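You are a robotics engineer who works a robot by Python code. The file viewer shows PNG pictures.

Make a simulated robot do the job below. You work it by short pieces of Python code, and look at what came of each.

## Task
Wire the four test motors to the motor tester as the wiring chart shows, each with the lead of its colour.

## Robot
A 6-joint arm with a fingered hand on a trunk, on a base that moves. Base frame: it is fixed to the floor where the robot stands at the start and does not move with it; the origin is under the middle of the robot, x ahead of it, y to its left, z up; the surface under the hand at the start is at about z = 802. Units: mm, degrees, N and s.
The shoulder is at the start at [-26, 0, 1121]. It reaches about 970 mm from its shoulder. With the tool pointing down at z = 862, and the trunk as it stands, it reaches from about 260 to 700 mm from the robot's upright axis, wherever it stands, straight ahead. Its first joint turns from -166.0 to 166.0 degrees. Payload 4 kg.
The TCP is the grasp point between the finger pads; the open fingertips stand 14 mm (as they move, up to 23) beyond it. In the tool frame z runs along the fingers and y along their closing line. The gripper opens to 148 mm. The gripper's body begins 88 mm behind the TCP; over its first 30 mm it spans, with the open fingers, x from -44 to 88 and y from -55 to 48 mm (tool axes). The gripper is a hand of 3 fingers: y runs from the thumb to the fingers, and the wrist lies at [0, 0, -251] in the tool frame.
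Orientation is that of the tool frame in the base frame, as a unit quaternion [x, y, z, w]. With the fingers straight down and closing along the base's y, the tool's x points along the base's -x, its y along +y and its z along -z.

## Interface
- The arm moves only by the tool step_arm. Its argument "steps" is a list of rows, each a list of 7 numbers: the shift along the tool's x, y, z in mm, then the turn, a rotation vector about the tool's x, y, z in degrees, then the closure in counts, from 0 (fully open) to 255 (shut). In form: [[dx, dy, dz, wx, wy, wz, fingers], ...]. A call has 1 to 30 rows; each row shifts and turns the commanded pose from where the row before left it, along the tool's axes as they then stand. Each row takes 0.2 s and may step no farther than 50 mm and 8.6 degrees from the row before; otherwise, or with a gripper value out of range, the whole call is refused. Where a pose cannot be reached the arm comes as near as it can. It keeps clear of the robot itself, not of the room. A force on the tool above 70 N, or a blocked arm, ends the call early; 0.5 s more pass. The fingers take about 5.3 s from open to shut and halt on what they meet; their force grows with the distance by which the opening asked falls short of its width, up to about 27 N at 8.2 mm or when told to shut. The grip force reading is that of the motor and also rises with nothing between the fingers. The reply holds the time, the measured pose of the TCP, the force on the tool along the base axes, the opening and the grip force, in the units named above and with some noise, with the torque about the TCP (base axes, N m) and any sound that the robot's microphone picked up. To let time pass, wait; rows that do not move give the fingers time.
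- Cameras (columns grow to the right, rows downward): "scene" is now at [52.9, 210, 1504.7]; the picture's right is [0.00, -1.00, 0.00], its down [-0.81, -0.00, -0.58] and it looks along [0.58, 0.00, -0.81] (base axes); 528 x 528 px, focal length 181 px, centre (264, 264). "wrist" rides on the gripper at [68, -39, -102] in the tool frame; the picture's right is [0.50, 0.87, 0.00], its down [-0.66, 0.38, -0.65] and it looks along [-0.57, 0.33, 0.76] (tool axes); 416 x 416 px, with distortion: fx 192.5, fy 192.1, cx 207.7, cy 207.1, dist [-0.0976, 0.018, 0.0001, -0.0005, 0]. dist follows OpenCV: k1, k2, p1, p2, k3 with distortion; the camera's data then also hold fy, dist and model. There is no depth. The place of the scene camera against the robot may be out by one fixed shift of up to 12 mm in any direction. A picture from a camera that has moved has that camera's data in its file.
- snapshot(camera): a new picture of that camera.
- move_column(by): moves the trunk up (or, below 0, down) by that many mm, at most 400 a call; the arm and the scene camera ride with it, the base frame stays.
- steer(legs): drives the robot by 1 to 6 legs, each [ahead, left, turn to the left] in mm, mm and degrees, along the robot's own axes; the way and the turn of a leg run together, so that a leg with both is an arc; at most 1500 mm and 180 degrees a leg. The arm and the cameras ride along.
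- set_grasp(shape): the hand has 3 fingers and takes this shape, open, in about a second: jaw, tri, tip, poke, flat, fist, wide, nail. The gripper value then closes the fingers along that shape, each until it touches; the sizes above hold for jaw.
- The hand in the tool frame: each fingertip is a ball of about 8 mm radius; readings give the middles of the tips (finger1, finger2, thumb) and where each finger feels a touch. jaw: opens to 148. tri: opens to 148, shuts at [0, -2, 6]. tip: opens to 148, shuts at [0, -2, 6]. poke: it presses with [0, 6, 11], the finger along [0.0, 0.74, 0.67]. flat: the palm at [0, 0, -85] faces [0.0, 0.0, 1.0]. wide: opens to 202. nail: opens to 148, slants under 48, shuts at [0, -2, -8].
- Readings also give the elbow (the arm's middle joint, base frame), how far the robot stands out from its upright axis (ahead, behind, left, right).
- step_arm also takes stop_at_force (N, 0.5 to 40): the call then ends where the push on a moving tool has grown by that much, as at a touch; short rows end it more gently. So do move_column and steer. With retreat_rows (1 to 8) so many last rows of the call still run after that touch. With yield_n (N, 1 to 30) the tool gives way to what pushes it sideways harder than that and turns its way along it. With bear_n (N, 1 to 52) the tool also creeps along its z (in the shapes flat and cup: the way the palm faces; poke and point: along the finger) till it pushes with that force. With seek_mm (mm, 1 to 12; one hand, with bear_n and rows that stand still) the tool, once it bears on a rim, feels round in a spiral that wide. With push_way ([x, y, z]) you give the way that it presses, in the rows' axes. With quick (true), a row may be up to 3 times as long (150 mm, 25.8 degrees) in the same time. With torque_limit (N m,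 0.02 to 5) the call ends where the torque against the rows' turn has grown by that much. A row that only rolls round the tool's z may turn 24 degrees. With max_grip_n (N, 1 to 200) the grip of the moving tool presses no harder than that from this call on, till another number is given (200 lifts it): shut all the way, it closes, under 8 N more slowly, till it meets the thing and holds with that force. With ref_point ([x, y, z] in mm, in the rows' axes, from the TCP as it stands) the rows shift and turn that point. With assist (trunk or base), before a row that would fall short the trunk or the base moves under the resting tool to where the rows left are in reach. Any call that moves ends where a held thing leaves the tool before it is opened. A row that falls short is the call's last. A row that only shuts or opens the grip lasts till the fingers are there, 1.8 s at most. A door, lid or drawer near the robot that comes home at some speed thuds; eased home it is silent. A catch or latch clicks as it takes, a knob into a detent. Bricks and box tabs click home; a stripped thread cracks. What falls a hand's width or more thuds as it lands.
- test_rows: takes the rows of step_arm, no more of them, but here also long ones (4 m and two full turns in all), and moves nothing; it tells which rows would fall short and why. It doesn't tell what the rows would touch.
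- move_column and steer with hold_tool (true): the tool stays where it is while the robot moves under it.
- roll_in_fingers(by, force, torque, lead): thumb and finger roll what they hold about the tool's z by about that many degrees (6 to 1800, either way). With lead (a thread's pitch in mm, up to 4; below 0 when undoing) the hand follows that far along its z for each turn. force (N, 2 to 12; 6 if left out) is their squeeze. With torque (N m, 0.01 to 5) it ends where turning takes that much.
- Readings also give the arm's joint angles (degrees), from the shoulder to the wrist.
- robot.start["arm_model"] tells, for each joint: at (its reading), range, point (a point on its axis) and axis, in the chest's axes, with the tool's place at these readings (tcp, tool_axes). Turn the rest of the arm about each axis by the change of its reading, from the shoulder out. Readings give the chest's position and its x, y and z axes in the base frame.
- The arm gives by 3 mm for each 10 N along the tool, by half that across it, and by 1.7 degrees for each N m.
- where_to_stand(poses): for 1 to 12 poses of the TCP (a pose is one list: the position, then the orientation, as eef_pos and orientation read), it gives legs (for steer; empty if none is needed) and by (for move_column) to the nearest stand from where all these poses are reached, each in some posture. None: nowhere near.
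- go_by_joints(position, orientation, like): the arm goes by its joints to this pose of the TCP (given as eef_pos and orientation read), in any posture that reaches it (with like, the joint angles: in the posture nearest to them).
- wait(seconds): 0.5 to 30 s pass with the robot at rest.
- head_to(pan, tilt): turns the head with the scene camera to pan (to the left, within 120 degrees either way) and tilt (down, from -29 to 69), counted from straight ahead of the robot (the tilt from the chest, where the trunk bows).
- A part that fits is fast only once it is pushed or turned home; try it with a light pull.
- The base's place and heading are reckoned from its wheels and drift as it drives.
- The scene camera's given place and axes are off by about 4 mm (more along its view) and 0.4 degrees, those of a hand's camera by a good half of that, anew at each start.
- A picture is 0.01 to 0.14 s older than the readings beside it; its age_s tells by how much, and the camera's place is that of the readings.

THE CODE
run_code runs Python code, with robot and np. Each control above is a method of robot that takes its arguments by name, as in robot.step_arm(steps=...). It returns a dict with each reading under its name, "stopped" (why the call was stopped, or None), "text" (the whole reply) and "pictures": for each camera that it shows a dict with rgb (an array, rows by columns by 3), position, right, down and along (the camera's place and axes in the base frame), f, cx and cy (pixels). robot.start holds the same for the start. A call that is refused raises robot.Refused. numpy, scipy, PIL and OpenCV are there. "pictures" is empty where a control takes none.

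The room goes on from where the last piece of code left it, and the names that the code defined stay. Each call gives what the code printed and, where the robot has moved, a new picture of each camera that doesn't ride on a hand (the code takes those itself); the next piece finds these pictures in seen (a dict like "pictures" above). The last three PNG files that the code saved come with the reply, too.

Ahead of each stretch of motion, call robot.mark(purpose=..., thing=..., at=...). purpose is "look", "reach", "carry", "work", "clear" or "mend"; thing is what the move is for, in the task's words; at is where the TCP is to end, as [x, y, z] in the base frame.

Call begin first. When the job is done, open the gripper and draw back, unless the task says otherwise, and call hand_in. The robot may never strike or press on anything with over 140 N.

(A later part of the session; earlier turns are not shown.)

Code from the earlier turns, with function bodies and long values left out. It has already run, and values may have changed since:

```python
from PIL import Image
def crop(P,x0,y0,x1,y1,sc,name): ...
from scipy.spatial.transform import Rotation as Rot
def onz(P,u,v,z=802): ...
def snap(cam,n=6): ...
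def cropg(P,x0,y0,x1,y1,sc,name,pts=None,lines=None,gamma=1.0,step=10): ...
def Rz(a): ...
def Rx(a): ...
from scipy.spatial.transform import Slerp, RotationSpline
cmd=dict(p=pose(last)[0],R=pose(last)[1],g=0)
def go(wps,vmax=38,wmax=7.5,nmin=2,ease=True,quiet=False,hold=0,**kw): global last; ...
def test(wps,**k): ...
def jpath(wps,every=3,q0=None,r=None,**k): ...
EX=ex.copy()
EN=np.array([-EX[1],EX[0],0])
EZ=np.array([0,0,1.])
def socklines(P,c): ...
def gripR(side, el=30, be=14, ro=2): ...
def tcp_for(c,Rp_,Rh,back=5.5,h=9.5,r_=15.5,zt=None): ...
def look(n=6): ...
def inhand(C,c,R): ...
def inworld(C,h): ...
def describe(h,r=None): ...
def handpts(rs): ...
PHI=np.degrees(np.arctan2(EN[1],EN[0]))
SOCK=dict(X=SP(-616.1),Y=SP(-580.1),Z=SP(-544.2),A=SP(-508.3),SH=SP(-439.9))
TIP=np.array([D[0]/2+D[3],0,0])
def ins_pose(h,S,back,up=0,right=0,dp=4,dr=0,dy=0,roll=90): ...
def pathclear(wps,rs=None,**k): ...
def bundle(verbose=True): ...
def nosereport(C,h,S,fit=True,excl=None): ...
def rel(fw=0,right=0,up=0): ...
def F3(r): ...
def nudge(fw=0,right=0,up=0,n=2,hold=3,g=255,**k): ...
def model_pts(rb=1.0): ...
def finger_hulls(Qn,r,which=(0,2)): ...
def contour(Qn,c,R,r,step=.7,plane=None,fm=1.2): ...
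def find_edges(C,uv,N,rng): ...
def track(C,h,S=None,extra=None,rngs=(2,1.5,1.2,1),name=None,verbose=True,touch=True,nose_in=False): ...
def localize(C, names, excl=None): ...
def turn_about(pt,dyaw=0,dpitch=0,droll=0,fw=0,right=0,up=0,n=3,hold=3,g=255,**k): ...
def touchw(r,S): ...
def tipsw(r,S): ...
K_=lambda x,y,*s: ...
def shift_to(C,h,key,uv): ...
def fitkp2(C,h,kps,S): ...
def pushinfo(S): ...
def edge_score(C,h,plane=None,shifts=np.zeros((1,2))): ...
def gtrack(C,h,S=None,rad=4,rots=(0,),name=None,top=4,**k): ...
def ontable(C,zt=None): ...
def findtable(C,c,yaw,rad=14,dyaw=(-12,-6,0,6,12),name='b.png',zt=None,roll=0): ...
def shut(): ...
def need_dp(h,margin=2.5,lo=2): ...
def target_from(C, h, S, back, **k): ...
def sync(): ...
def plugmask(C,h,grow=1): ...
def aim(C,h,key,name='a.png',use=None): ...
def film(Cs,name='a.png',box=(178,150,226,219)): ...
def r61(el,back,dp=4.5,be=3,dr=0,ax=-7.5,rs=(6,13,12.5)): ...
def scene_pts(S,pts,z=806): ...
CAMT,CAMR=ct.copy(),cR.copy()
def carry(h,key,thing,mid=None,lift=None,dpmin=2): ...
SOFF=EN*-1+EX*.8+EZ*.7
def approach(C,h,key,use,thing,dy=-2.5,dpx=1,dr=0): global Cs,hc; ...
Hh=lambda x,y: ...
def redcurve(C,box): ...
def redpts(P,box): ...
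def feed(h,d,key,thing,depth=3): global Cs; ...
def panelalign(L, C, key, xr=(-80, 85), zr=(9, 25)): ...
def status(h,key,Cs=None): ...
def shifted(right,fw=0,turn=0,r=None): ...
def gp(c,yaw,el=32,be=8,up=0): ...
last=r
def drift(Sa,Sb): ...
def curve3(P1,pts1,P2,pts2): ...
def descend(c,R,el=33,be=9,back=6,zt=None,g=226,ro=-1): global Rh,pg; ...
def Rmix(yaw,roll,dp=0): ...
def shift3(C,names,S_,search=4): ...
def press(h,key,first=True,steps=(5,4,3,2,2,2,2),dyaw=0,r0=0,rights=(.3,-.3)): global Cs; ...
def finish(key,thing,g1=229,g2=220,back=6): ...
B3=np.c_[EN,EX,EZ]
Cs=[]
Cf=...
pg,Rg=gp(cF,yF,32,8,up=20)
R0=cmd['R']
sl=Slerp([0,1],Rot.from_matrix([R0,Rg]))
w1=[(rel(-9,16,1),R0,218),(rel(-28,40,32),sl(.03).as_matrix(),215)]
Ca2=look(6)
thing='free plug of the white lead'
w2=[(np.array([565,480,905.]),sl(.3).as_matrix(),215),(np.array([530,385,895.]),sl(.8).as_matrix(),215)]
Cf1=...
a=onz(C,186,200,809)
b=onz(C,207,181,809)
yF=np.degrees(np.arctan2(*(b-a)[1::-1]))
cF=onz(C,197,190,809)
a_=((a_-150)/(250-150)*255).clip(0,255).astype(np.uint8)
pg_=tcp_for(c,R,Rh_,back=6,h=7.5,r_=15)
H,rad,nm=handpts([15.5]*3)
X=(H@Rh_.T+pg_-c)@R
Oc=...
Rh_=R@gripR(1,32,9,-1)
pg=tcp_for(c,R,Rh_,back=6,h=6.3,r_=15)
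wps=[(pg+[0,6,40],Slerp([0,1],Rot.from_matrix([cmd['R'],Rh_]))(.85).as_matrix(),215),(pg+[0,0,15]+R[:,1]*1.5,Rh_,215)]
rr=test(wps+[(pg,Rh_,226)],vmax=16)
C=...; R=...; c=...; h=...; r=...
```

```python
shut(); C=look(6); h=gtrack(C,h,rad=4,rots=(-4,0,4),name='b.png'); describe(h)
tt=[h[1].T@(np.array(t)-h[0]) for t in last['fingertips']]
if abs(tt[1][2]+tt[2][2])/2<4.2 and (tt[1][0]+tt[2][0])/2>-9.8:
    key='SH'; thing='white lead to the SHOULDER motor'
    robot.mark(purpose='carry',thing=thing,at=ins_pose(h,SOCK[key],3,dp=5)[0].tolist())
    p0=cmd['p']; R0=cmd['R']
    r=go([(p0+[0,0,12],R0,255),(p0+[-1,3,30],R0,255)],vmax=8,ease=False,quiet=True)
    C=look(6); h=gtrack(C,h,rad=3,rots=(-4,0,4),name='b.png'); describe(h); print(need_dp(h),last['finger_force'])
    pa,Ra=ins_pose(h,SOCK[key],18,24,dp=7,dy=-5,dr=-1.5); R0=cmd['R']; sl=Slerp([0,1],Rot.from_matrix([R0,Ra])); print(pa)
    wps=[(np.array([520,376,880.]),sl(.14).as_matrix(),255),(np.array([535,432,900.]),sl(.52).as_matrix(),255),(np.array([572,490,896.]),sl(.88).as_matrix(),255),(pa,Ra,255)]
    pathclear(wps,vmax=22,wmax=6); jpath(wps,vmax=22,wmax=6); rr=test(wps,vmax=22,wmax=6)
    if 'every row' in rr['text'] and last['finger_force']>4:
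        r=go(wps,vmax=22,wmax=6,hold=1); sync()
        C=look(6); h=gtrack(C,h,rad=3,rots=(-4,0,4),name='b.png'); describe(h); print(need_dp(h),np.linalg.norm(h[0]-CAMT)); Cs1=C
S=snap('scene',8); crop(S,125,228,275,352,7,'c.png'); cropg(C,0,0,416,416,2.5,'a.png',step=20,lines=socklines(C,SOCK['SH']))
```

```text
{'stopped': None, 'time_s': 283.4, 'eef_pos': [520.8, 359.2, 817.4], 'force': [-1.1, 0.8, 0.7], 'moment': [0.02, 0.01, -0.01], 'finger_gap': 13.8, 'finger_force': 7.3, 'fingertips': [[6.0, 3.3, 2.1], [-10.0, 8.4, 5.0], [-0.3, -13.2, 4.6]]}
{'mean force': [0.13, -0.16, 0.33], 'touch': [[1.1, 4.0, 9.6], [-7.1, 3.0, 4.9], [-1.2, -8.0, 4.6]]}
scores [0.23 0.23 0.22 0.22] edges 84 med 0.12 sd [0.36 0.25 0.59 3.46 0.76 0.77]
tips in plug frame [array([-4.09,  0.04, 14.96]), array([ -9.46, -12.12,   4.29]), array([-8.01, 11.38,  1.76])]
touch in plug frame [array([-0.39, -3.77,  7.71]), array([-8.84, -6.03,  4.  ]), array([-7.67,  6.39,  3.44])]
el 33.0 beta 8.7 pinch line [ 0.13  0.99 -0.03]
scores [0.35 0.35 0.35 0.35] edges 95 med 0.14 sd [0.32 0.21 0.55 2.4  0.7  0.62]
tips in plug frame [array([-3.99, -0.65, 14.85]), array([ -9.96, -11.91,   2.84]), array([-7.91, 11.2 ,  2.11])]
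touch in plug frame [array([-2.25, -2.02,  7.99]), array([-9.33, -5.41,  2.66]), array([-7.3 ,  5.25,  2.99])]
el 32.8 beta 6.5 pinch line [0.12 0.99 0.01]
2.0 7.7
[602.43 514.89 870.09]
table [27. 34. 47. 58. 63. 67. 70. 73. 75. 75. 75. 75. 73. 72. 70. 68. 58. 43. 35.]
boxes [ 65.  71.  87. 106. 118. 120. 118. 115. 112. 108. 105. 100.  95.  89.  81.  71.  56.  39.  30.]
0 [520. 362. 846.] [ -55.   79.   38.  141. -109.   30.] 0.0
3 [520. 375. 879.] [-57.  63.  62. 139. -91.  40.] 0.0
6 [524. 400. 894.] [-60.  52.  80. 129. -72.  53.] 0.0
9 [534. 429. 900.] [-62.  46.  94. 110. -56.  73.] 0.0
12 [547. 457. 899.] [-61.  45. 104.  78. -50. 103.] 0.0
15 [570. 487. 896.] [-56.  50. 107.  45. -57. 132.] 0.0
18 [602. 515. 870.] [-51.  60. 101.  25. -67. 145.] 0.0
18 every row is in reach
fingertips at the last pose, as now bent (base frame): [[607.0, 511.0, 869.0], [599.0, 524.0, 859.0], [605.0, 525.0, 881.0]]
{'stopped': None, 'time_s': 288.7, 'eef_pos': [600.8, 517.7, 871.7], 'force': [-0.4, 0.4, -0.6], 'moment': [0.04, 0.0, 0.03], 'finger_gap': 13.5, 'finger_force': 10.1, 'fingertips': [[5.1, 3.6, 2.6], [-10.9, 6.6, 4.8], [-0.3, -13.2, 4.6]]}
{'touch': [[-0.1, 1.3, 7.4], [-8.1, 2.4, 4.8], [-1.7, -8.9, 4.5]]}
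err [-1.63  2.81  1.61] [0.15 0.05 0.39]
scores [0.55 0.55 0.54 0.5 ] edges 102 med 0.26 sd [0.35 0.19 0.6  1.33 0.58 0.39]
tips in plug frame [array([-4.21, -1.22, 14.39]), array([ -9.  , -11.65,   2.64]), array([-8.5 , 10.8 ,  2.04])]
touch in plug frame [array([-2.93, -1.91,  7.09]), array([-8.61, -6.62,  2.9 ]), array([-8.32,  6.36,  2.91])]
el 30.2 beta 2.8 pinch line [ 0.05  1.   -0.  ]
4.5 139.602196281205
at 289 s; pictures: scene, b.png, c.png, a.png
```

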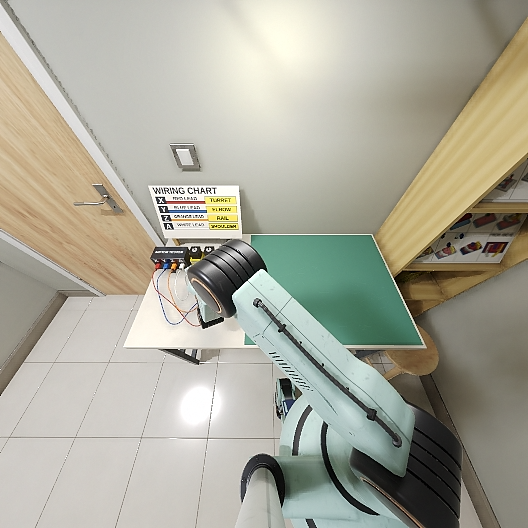

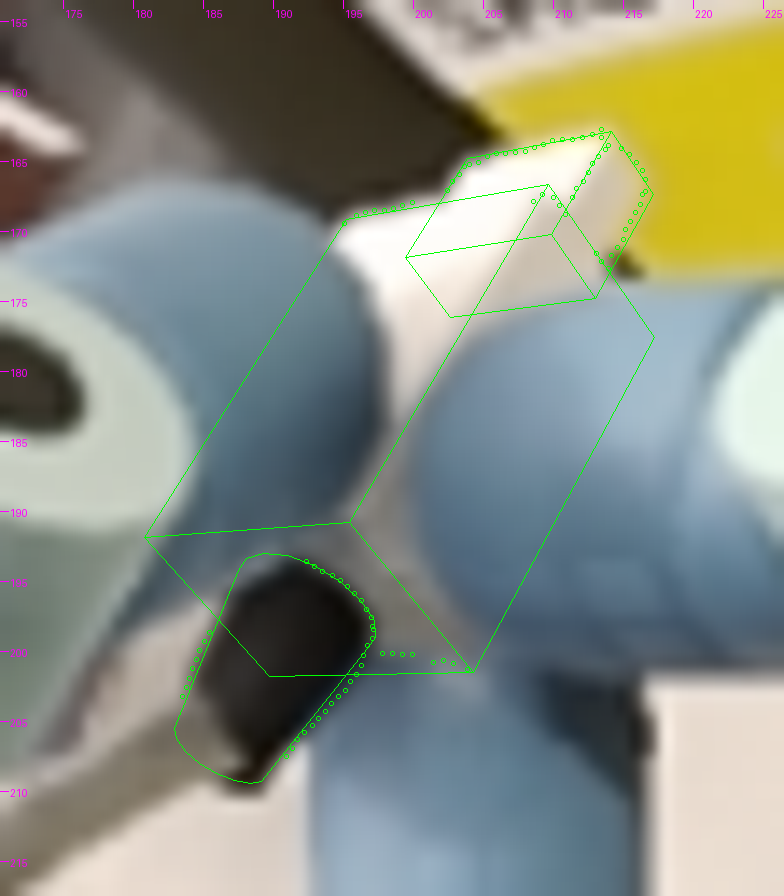

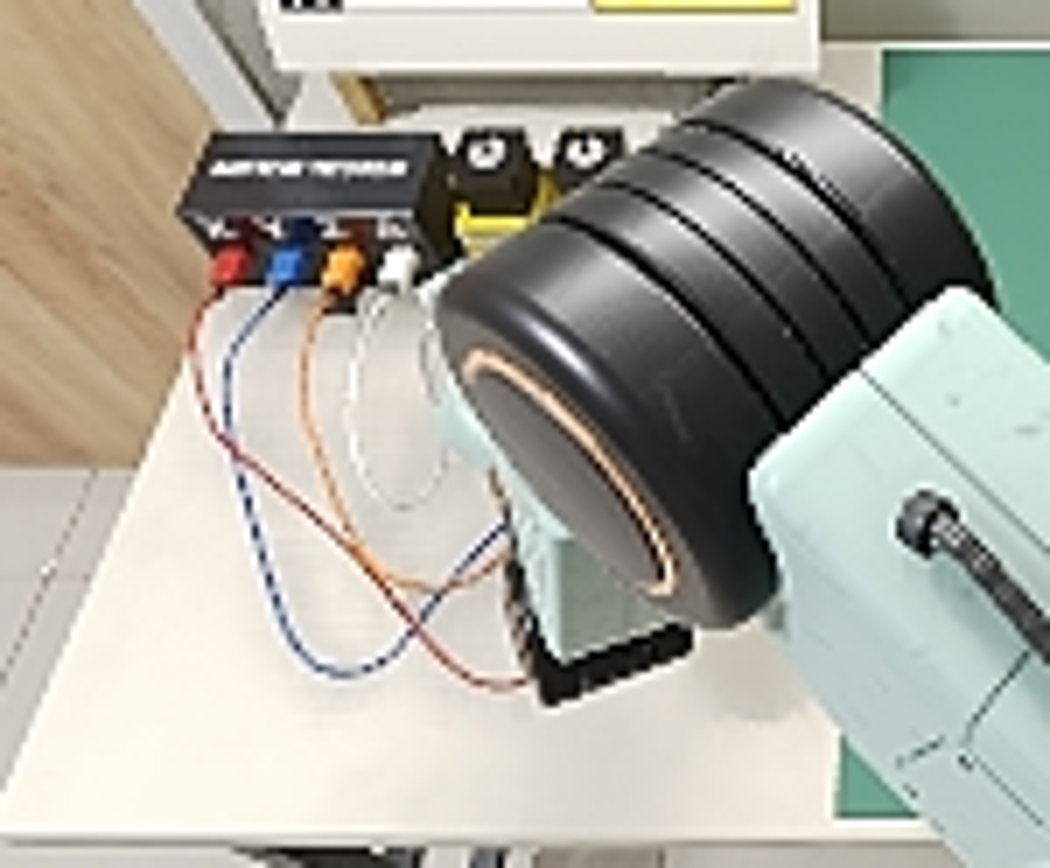

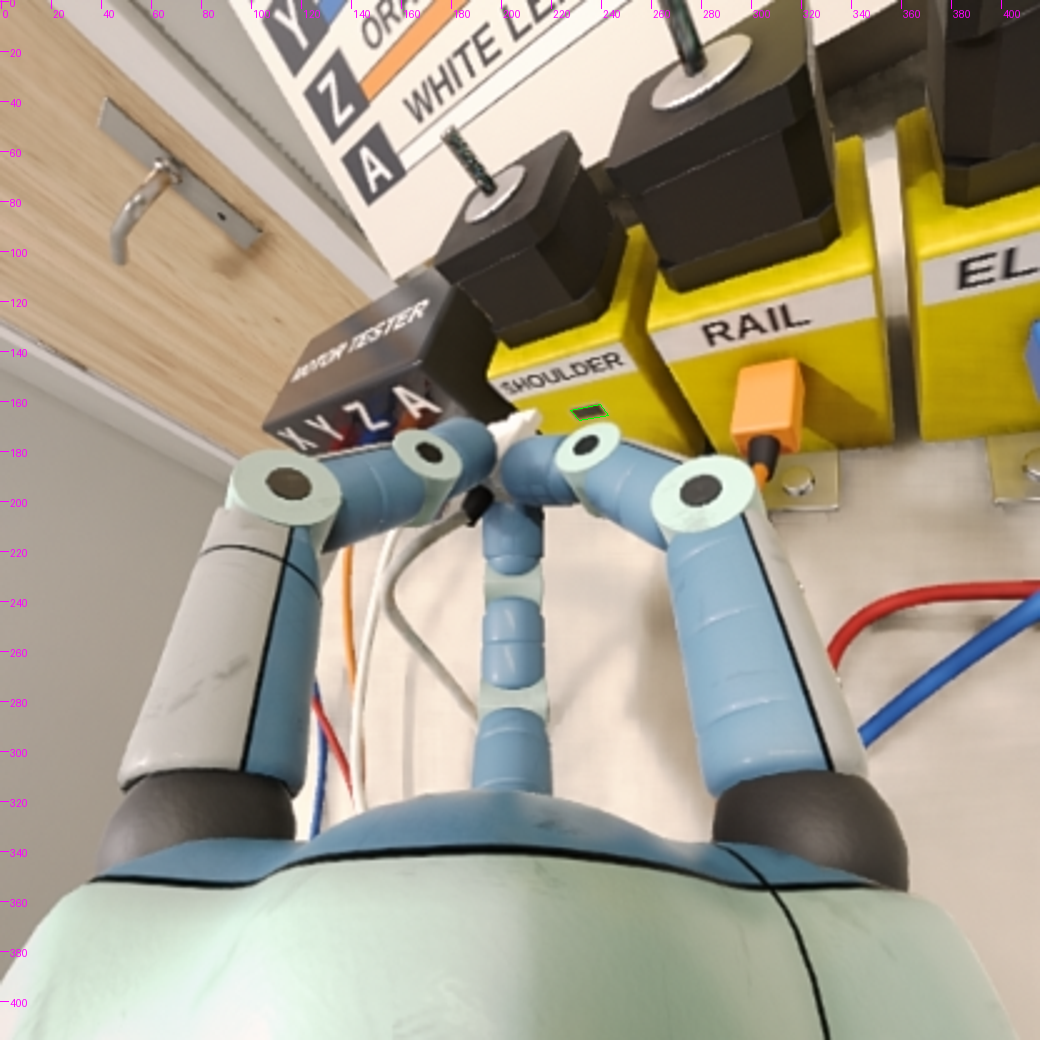

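```python
dist0=np.linalg.norm(h[0]-CAMT)
L=localize(C,[key],excl=plugmask(C,h)); nosereport(L,h,SOCK[key]+SOFF)
p2,R2=target_from(L,h,SOCK[key],4.5,dp=7,dy=-6,dr=0,up=0)
go([(p2-EN*1.5+EZ*20,R2,255),(p2+EZ*11,R2,255),(p2+EZ*4,R2,255)],vmax=5,quiet=True); print(F3(last),last['moment'])
r=go([(p2,R2,255)],vmax=2,ease=False,stop_at_force=4,hold=3,quiet=True); print(r['stopped'],F3(r),r['moment'],r.get('touch'))
if r['stopped']: sync()
C=look(); h=gtrack(C,h,rad=1.5); L,d=aim(C,h,key,use=[key]); describe(h); cropg(L,0,0,416,416,2.5,'b.png',step=20); print(dist0,np.linalg.norm(h[0]-CAMT))
```

```text
nose: back 18.11 right -3.77 up 23.60 yaw,pitch,roll [-2.15 11.39 90.22]
[-1.69 -0.21  0.3 ] [-0.02, -0.01, -0.01]
None [-0.04  0.16  1.06] [-0.05, 0.02, -0.01] [[1.1, 3.9, 8.0], [-6.8, 2.5, 4.7], [-2.8, -7.2, 5.8]]
scores [0.4] edges 69 med 0.26 sd [0.49 0.23 0.97 1.39 0.83 0.76]
raw nose: back 2.53 right -1.64 up -2.36 yaw,pitch,roll [-3.91  6.99 85.92]
nose: back 2.35 right -1.62 up -2.15 yaw,pitch,roll [-3.91  6.99 85.92]
tips in plug frame [array([-6.56, -0.64, 16.8 ]), array([ -9.87, -11.11,   4.93]), array([-9.27, 10.99,  4.72])]
touch in plug frame [array([-3.74, -3.3 , 10.27]), array([-10.33,  -5.32,   5.01]), array([-9.48,  5.15,  4.03])]
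el 28.2 beta 0.7 pinch line [0.05 1.   0.07]
139.602196281205 142.4616829087213
at 292 s; pictures: scene, a.png, b.png
```

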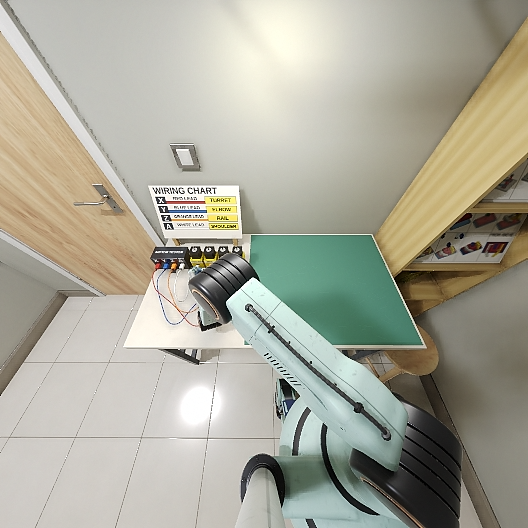

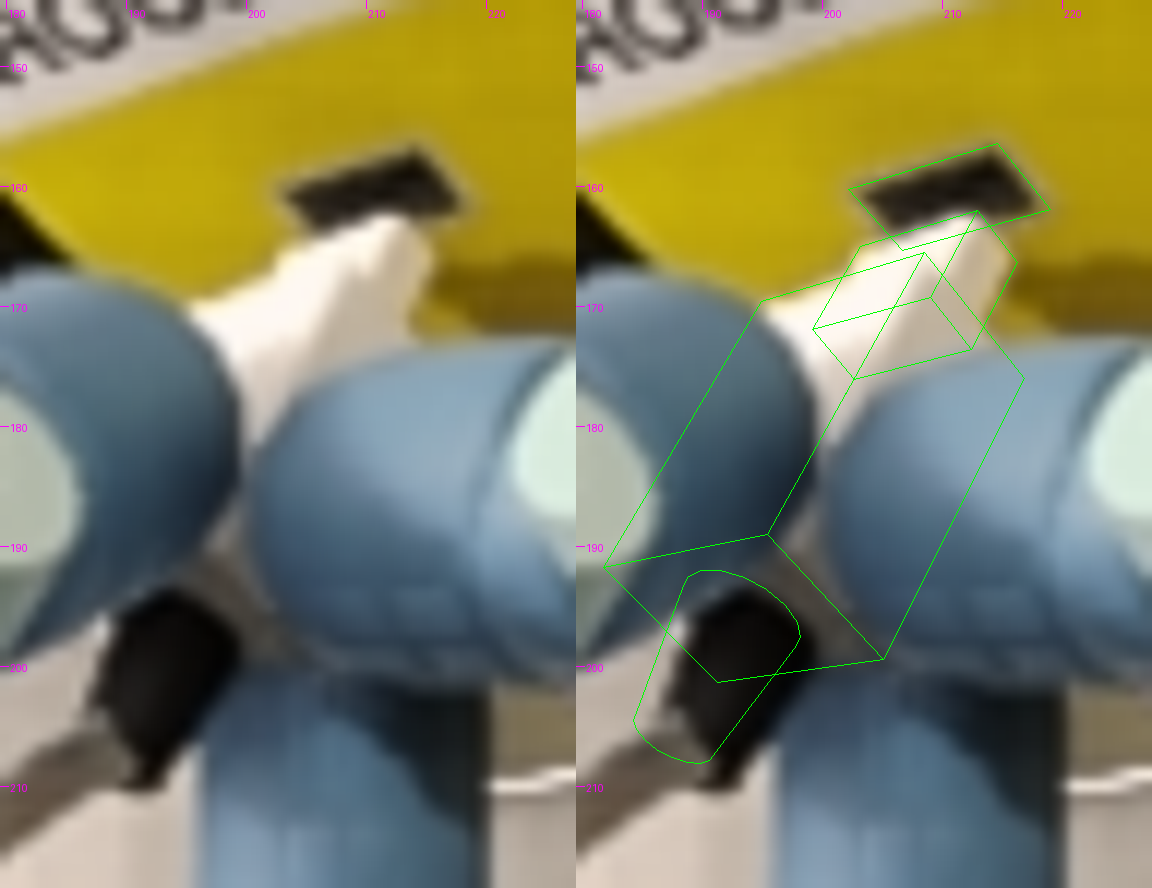

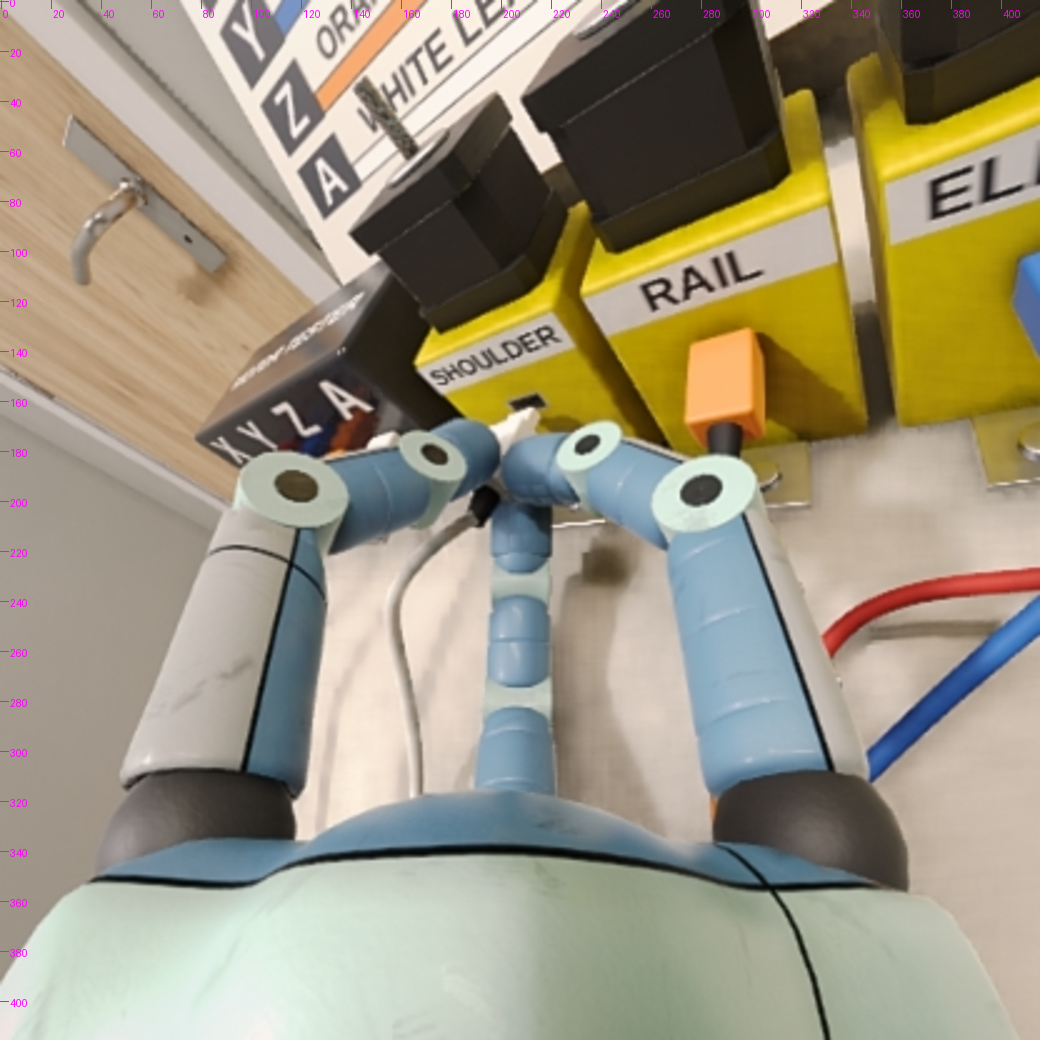

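```python
h0=(CAMT+(h[0]-CAMT)*139.3/np.linalg.norm(h[0]-CAMT),h[1])
h=gtrack(C,h0,rad=3,rots=(-5,-2.5,0,2.5,5),top=6,name='b.png'); L,d=aim(C,h,key,use=[key]); describe(h); print(np.linalg.norm(h[0]-CAMT))
```

```text
scores [0.56 0.56 0.55 0.55 0.55 0.55] edges 98 med 0.24 sd [0.37 0.21 0.65 1.47 0.56 0.37]
raw nose: back 4.41 right -0.15 up -0.86 yaw,pitch,roll [-1.88  5.24 85.65]
nose: back 4.23 right -0.13 up -0.66 yaw,pitch,roll [-1.88  5.24 85.65]
tips in plug frame [array([-5.15, -1.11, 14.28]), array([ -8.41, -11.36,   2.22]), array([-7.07, 10.7 ,  2.23])]
touch in plug frame [array([-2.2 , -3.81,  7.83]), array([-8.68, -5.57,  2.33]), array([-7.45,  4.87,  1.48])]
el 26.3 beta 2.3 pinch line [0.08 0.99 0.08]
139.5245521977241
at 292 s; pictures: b.png, a.png
```

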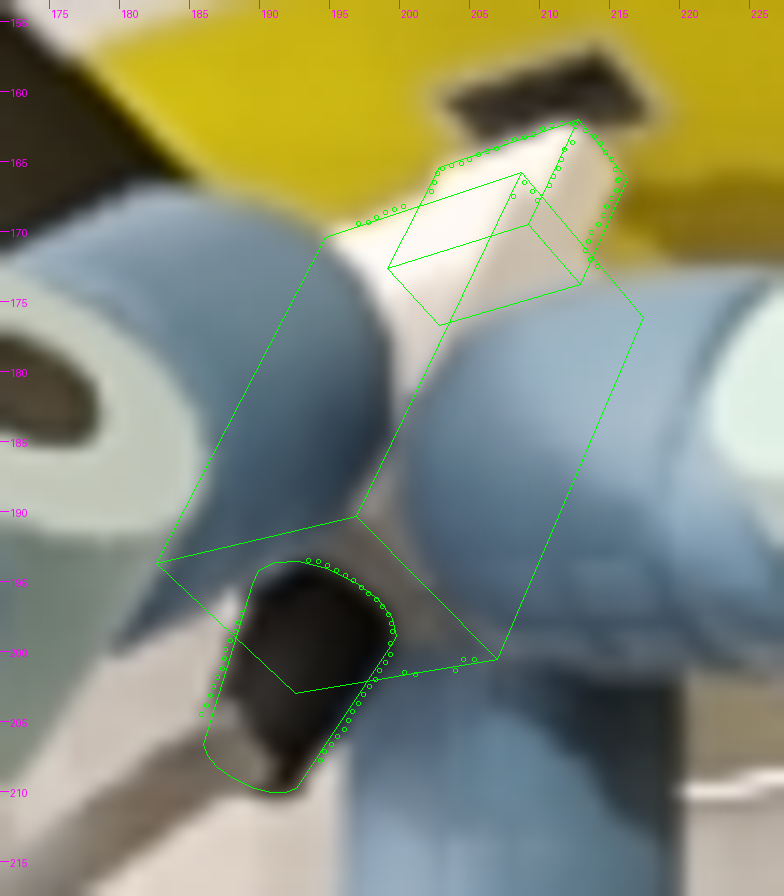

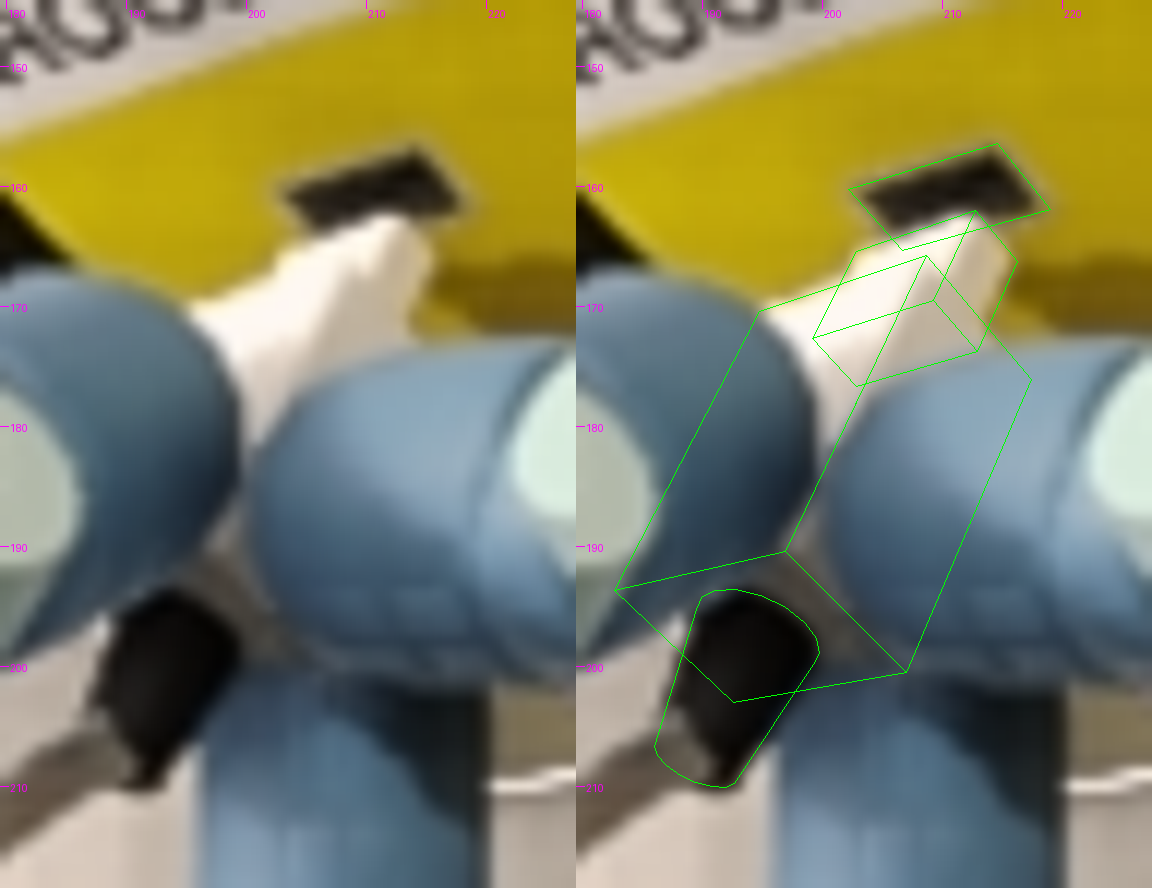

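```python
c_,R_=inworld(L,h); tip=c_+R_@TIP
r=turn_about(tip,dyaw=-3,droll=3.5,dpitch=.8,fw=.8,right=-d@EX+.5,up=-d[2],n=3,hold=3)
C=look(); h=gtrack(C,h,rad=2.5,rots=(-3,0,3),name='b.png'); dist=np.linalg.norm(h[0]-CAMT); print(dist)
h=(CAMT+(h[0]-CAMT)*(139.3*.7+dist*.3)/dist,h[1]); L,d=aim(C,h,key,use=[key],name='c.png'); describe(h)
e=Rot.from_matrix(Rz(-PHI)@inworld(L,h)[1]).as_euler('ZYX',degrees=True)
if abs(dist-139.3)<1.6 and abs(e[2]-90)<3.5 and -d@EN>1.8 and abs(d@EX)<1.8 and abs(d[2])<1.5:
    hc=feed(h,d,key,thing); pushinfo(SOCK[key]); film(Cs)
```

```text
F(fw,right,up) [1.09 0.22 0.93] M [-0.08, 0.01, 0.03] grip 9.8 None [[1.4, 3.6, 7.5], [-7.7, 5.0, 5.6], [-2.3, -7.0, 6.6]] {}
scores [0.53 0.53 0.51 0.47] edges 99 med 0.30 sd [0.38 0.22 0.67 1.71 0.6  0.38]
141.43844773011458
raw nose: back 2.04 right 1.68 up 0.64 yaw,pitch,roll [-6.01  4.82 87.72]
nose: back 2.31 right 1.75 up 0.20 yaw,pitch,roll [-6.01  4.82 87.72]
tips in plug frame [array([-5.18, -1.  , 14.5 ]), array([ -8.04, -12.21,   2.66]), array([-7.19, 11.07,  2.73])]
touch in plug frame [array([-2.8 , -3.22,  8.29]), array([-8.36, -7.86,  2.3 ]), array([-6.74,  5.24,  1.98])]
el 27.9 beta 2.8 pinch line [0.1  0.99 0.1 ]
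at 293 s; pictures: scene, b.png, c.png
```

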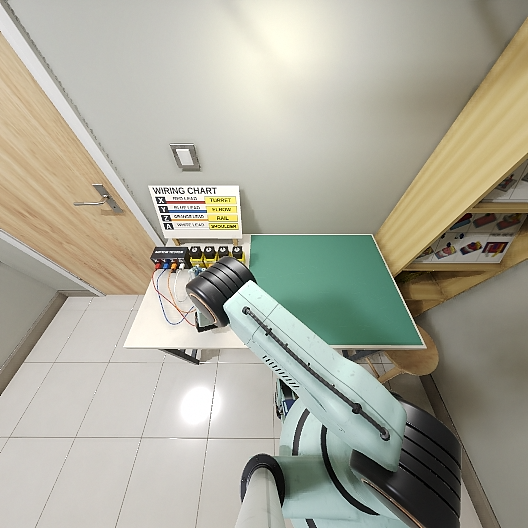

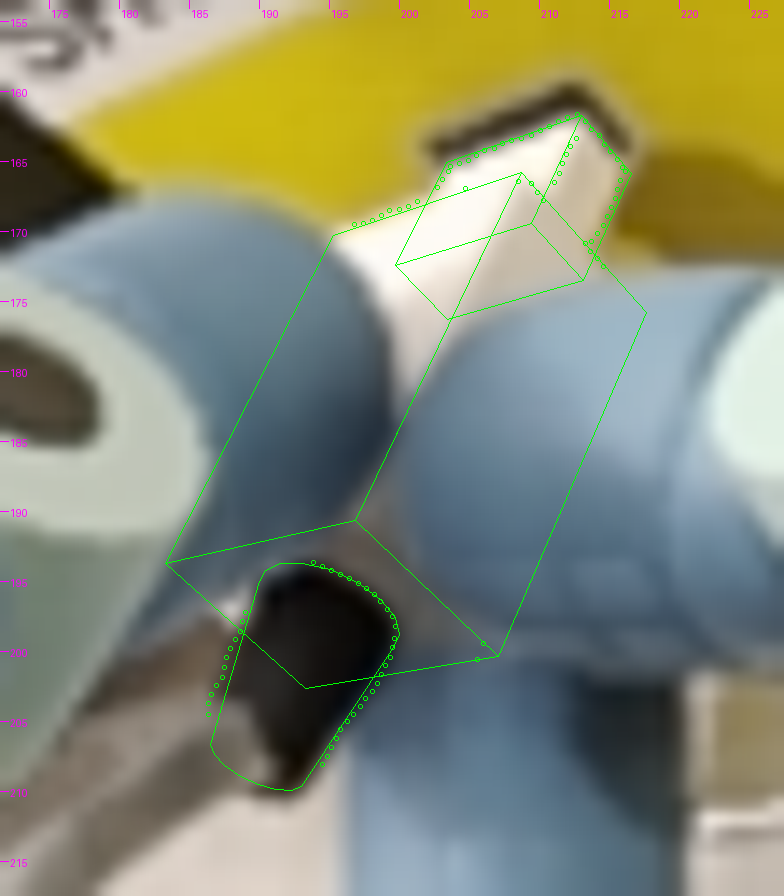

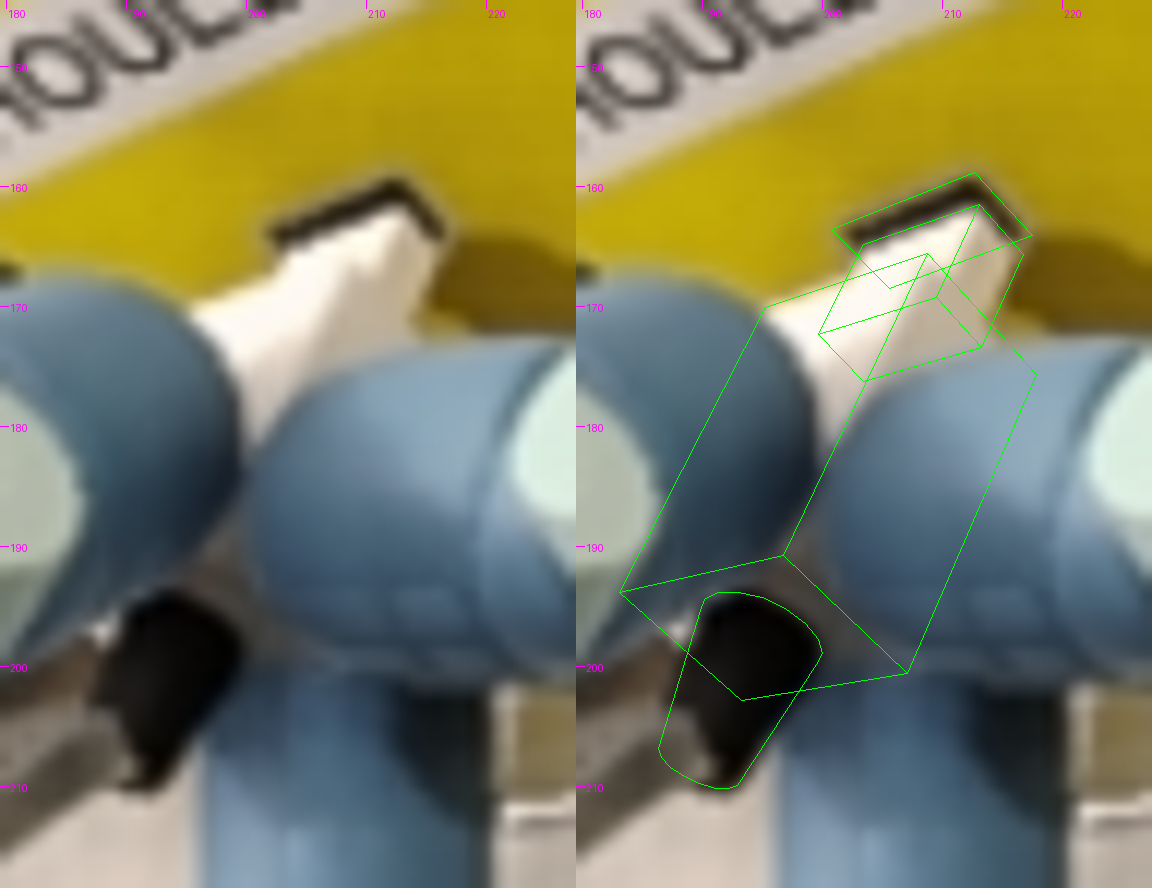

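```python
Ls=L
hc=feed(h,d-EX*.2,key,thing); pushinfo(SOCK[key]); film(Cs)
```

```text
F(fw,right,up) [-3.4   0.16  0.33] M [-0.08, 0.01, -0.06] grip 10.2 None None
nose: back -0.62 right -0.09 up 0.23 yaw,pitch,roll [-7.1   4.11 83.55]
   touch [array([-2.8, -3.5,  7.2]), array([-9.6, -6.3,  3.5]), array([-7.3,  6.1,  3.7])]
   tcp [-31.6   7.3   4.3] [array([-23.6,   5.4,  -0.1]), array([-30.1,   1.2,  -2.8]), array([-26.8,   0.4,   9.3])]
at 295 s; pictures: scene, a.png
```

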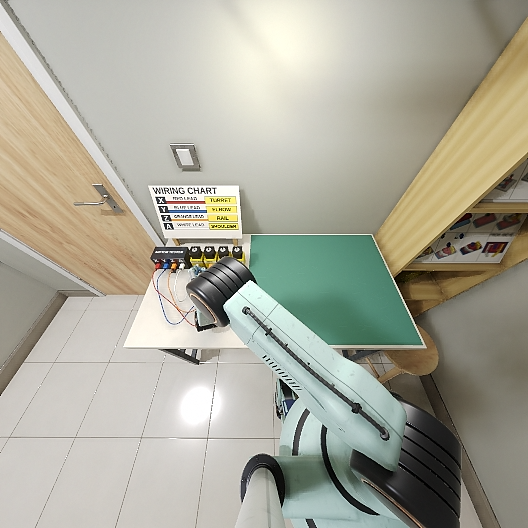

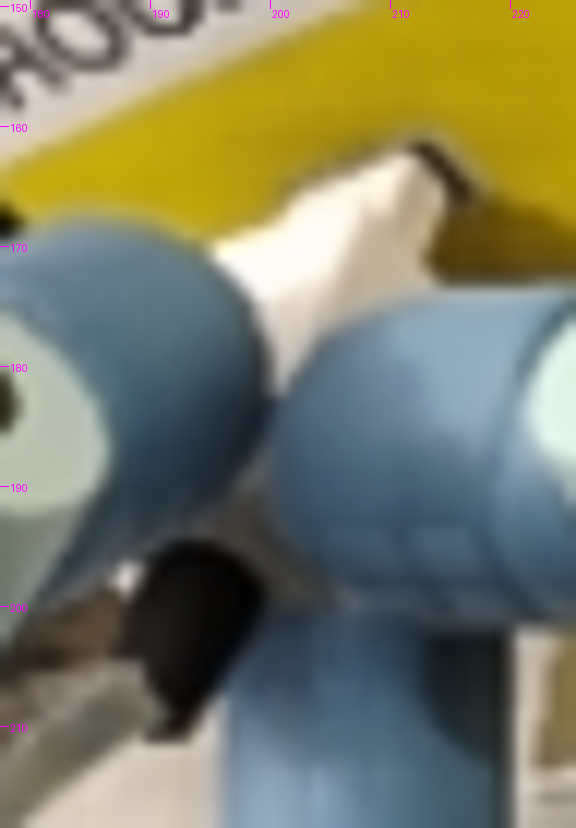

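```python
r=nudge(1.2,1.1,-.3,n=2,hold=3); hc=status(hc,key,Cs); pushinfo(SOCK[key]); film(Cs)
```

```text
F(fw,right,up) [-5.87  0.14  1.71] M [0.0, 0.0, -0.06] grip 10.0 None {}
nose: back -1.26 right 0.02 up 0.09 yaw,pitch,roll [-5.51  1.1  90.67]
   touch [array([-4.3, -2.8,  9.2]), array([-9.7, -6.4,  4.6]), array([-6.8,  5.9,  2.9])]
   tcp [-31.1   8.4   2.5] [array([-24.4,   7.6,  -1.7]), array([-29.3,   2.5,  -5.1]), array([-26.1,   1.2,   7.2])]
at 296 s; pictures: scene, a.png
```

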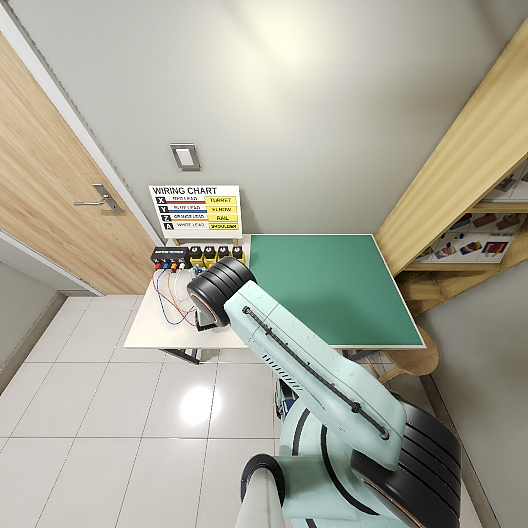

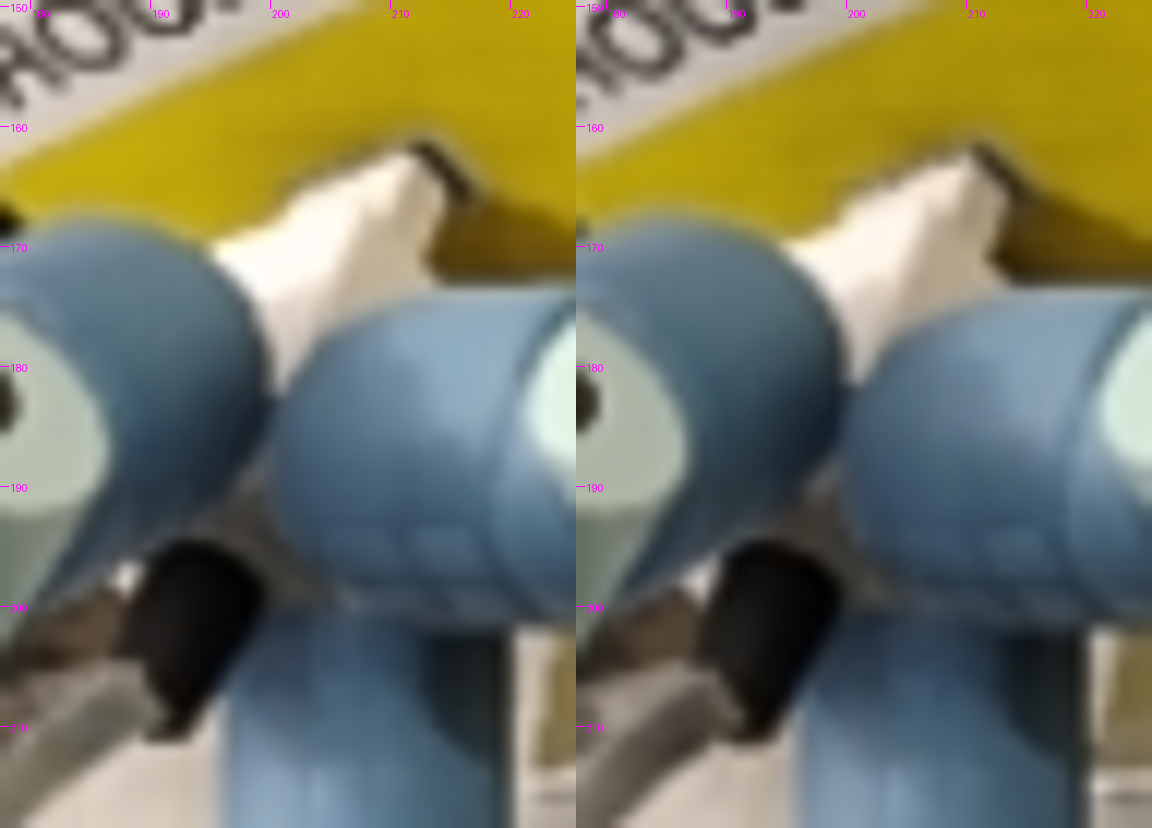

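```python
hc,ok=press(hc,key,dyaw=-5,r0=.8,rights=(.5,-.3)); cropg(Cs[-1][0],0,0,416,416,2.5,'b.png',step=20)
```

```text
F(fw,right,up) [-8.16  3.18  1.39] M [0.01, 0.0, -0.19] grip 27.0 None {}
nose: back -0.63 right -0.31 up 0.25 yaw,pitch,roll [-3.06  2.61 91.07]
   touch [array([-2. , -3.5,  7. ]), array([-7.2, -6.4,  3.7]), array([-6.2,  5.7,  3.3])]
   tcp [-29.9   8.5   3.2] [array([-22.3,   6.3,  -1.7]), array([-27.5,   2.6,  -4.3]), array([-25.9,   2.5,   7.8])]
F(fw,right,up) [-14.63   3.12   1.2 ] M [-0.04, 0.03, -0.12] grip 27.5 None [[-1.3, 3.7, 6.6], [-5.6, 5.5, 3.8], [-2.2, -5.0, 4.9]] {}
nose: back -4.63 right 0.04 up 0.27 yaw,pitch,roll [-2.98  0.51 85.96]
   touch [array([-4.8, -3. ,  8.6]), array([-9. , -5.8,  6.6]), array([-7. ,  5.1,  5.6])]
   tcp [-26.8  10.2   3.6] [array([-21.1,   8.3,  -1.2]), array([-25.3,   6.3,  -4.1]), array([-23.1,   4.7,   6.7])]
F(fw,right,up) [-15.75   3.     1.68] M [-0.05, 0.0, -0.06] grip 27.0 None [[-1.8, 3.9, 7.3], [-6.5, 5.1, 3.9], [-1.3, -6.3, 5.8]] {}
nose: back -6.34 right -0.01 up 0.28 yaw,pitch,roll [-2.78  0.2  87.09]
   touch [array([-3.4, -3.9,  7.2]), array([-8.3, -6.1,  4.7]), array([-4.8,  6. ,  4.7])]
   tcp [-24.2   9.2   2.8] [array([-17.9,   7.1,  -2.4]), array([-22.7,   4.5,  -4.8]), array([-19.1,   3.9,   7.3])]
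F(fw,right,up) [-17.75   3.14   1.37] M [-0.09, 0.01, -0.12] grip 27.0 None [[-2.4, 3.8, 6.3], [-6.3, 4.5, 3.8], [-1.6, -6.1, 4.6]] {'heard': 'snap'}
nose: back -9.65 right 0.58 up 0.36 yaw,pitch,roll [-3.91  0.19 85.04]
   touch [array([-5.1, -3.5,  7.5]), array([-8.9, -5.1,  5.2]), array([-6.5,  6.3,  5.7])]
   tcp [-21.6   9.9   3.5] [array([-16.4,   7.5,  -1.7]), array([-20. ,   5.1,  -3.5]), array([-17.7,   4.8,   7.9])]
F(fw,right,up) [-20.44   3.77   1.74] M [-0.01, -0.02, -0.16] grip 27.1 None [[-1.7, 4.1, 6.6], [-5.7, 5.9, 3.9], [-2.1, -5.5, 4.4]] {}
nose: back -9.46 right 0.67 up 0.48 yaw,pitch,roll [-4.37 -0.92 86.51]
   touch [array([-4.7, -3.2,  8.6]), array([-8.8, -5.8,  6.7]), array([-6.9,  6. ,  5.8])]
   tcp [-22.   10.1   3.4] [array([-16.3,   8.4,  -1.9]), array([-20.2,   6.4,  -4.6]), array([-18.4,   4.8,   7.1])]
snapped True
at 301 s; pictures: scene, a.png, b.png
```

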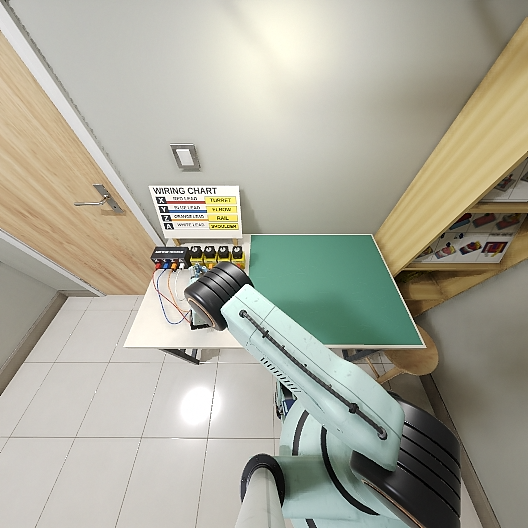

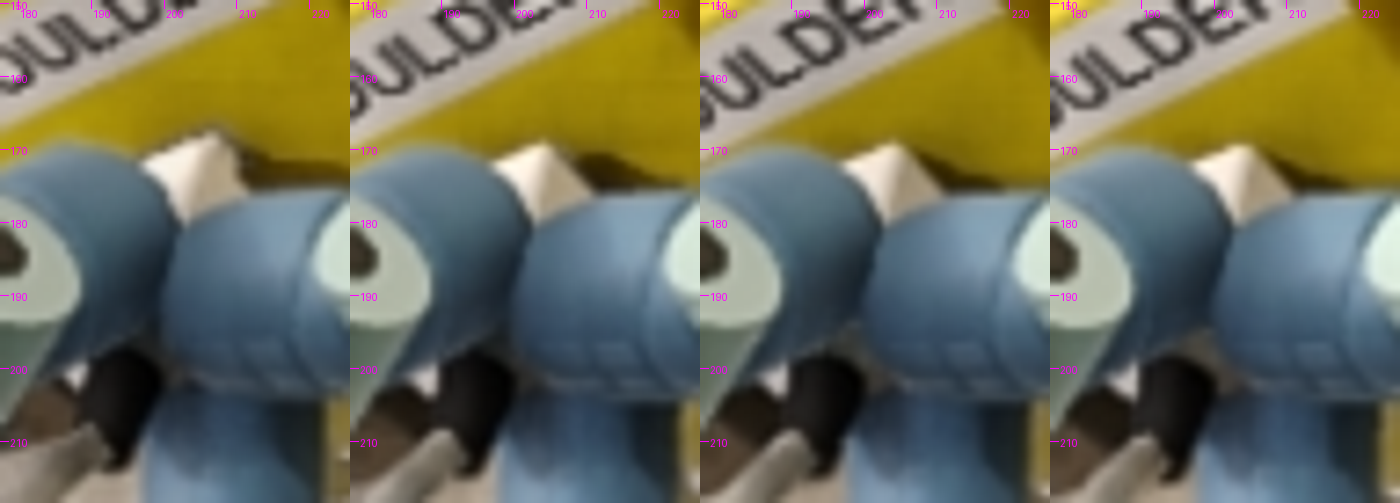

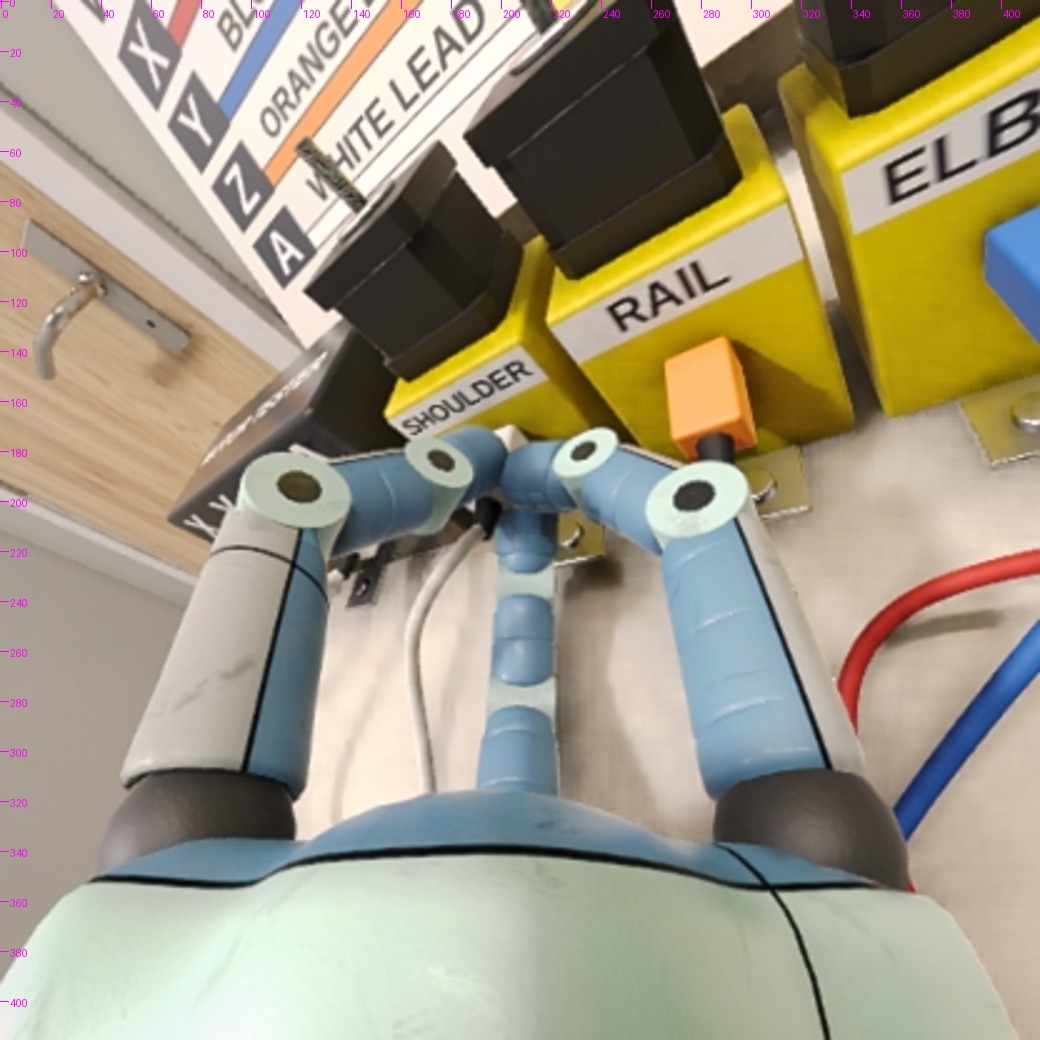

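```python
Cf_ra=Cf
Cf=finish(key,thing,g1=231,g2=224,back=10)
if Cf is not None:
    R0=cmd['R']
    r=go([(rel(-9,12,1),R0,222),(rel(-24,32,36),R0,215)],vmax=12,ease=False,quiet=True); print(F3(r),r.get('touch')); sync(); Cs4=look(6)
    cropg(Cs4,0,0,416,416,2.5,'c.png',step=20)
    for k in ['SH','RA','EL']:
        S_=SOCK[k]+SOFF; hx=gtrack(Cs4,inhand(Cs4,S_-EN*11.5,Rz(PHI)@Rx(90)),S_,rots=(-5,0,5),touch=False,nose_in=True); nosereport(Cs4,hx,S_)
    for k in ['EL','TU']:
        S_=SOCK[k]+SOFF; hx=gtrack(Cf1,inhand(Cf1,S_-EN*11.5,Rz(PHI+4)@Rx(90)),S_,rots=(-5,0,5),touch=False,nose_in=True); nosereport(Cf1,hx,S_)
```

```text
F(fw,right,up) [ 6.48 -2.74  1.45] M [-0.02, -0.04, -0.06] grip 27.2 None {}
   tcp [-24.3  10.1   3.3] [array([-18.9,   9.4,  -0.6]), array([-21.6,   6.6,  -2.9]), array([-19.9,   4.3,   7.8])]
[0.04 0.51 0.3 ] None [array([-26.6,  30.2,  -1.6]), array([-37.8,   1.8, -11.4]), array([-28.6,   2.8,  16.6])]
scores [0.72 0.72 0.72 0.7 ] edges 114 med 0.21 sd [0.2  0.12 0.43 1.77 0.7  0.75]
nose: back -8.68 right 0.76 up 0.18 yaw,pitch,roll [-3.9  -0.6  91.27]
[0.84 0.51 0.3 ] None
scores [0.75 0.75 0.75 0.74] edges 101 med 0.19 sd [0.22 0.14 0.44 2.67 0.94 0.95]
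nose: back -8.84 right 0.69 up 0.35 yaw,pitch,roll [-4.89 -0.71 91.37]
scores [0.6 0.6 0.6 0.6] edges 63 med 0.12 sd [0.42 0.57 0.83 2.09 1.89 4.22]
nose: back -7.62 right -0.61 up 0.88 yaw,pitch,roll [ 3.1  -5.75 85.5 ]
scores [0.54 0.53 0.53 0.51] edges 168 med 0.17 sd [0.05 0.28 0.4  0.67 0.29 0.72]
nose: back -7.32 right -0.82 up 0.40 yaw,pitch,roll [ 3.79 -2.66 88.91]
scores [0.67 0.64 0.63 0.63] edges 183 med 0.13 sd [0.14 0.19 0.47 0.99 0.52 1.61]
nose: back -5.77 right -0.99 up 0.47 yaw,pitch,roll [ 4.65 -5.19 88.86]
scores [0.6  0.59 0.59 0.54] edges 155 med 0.19 sd [0.08 0.15 0.55 2.95 1.15 1.51]
nose: back -6.04 right -1.43 up -0.09 yaw,pitch,roll [10.3   0.72 90.22]
at 307 s; pictures: scene, b.png, a.png, c.png
```

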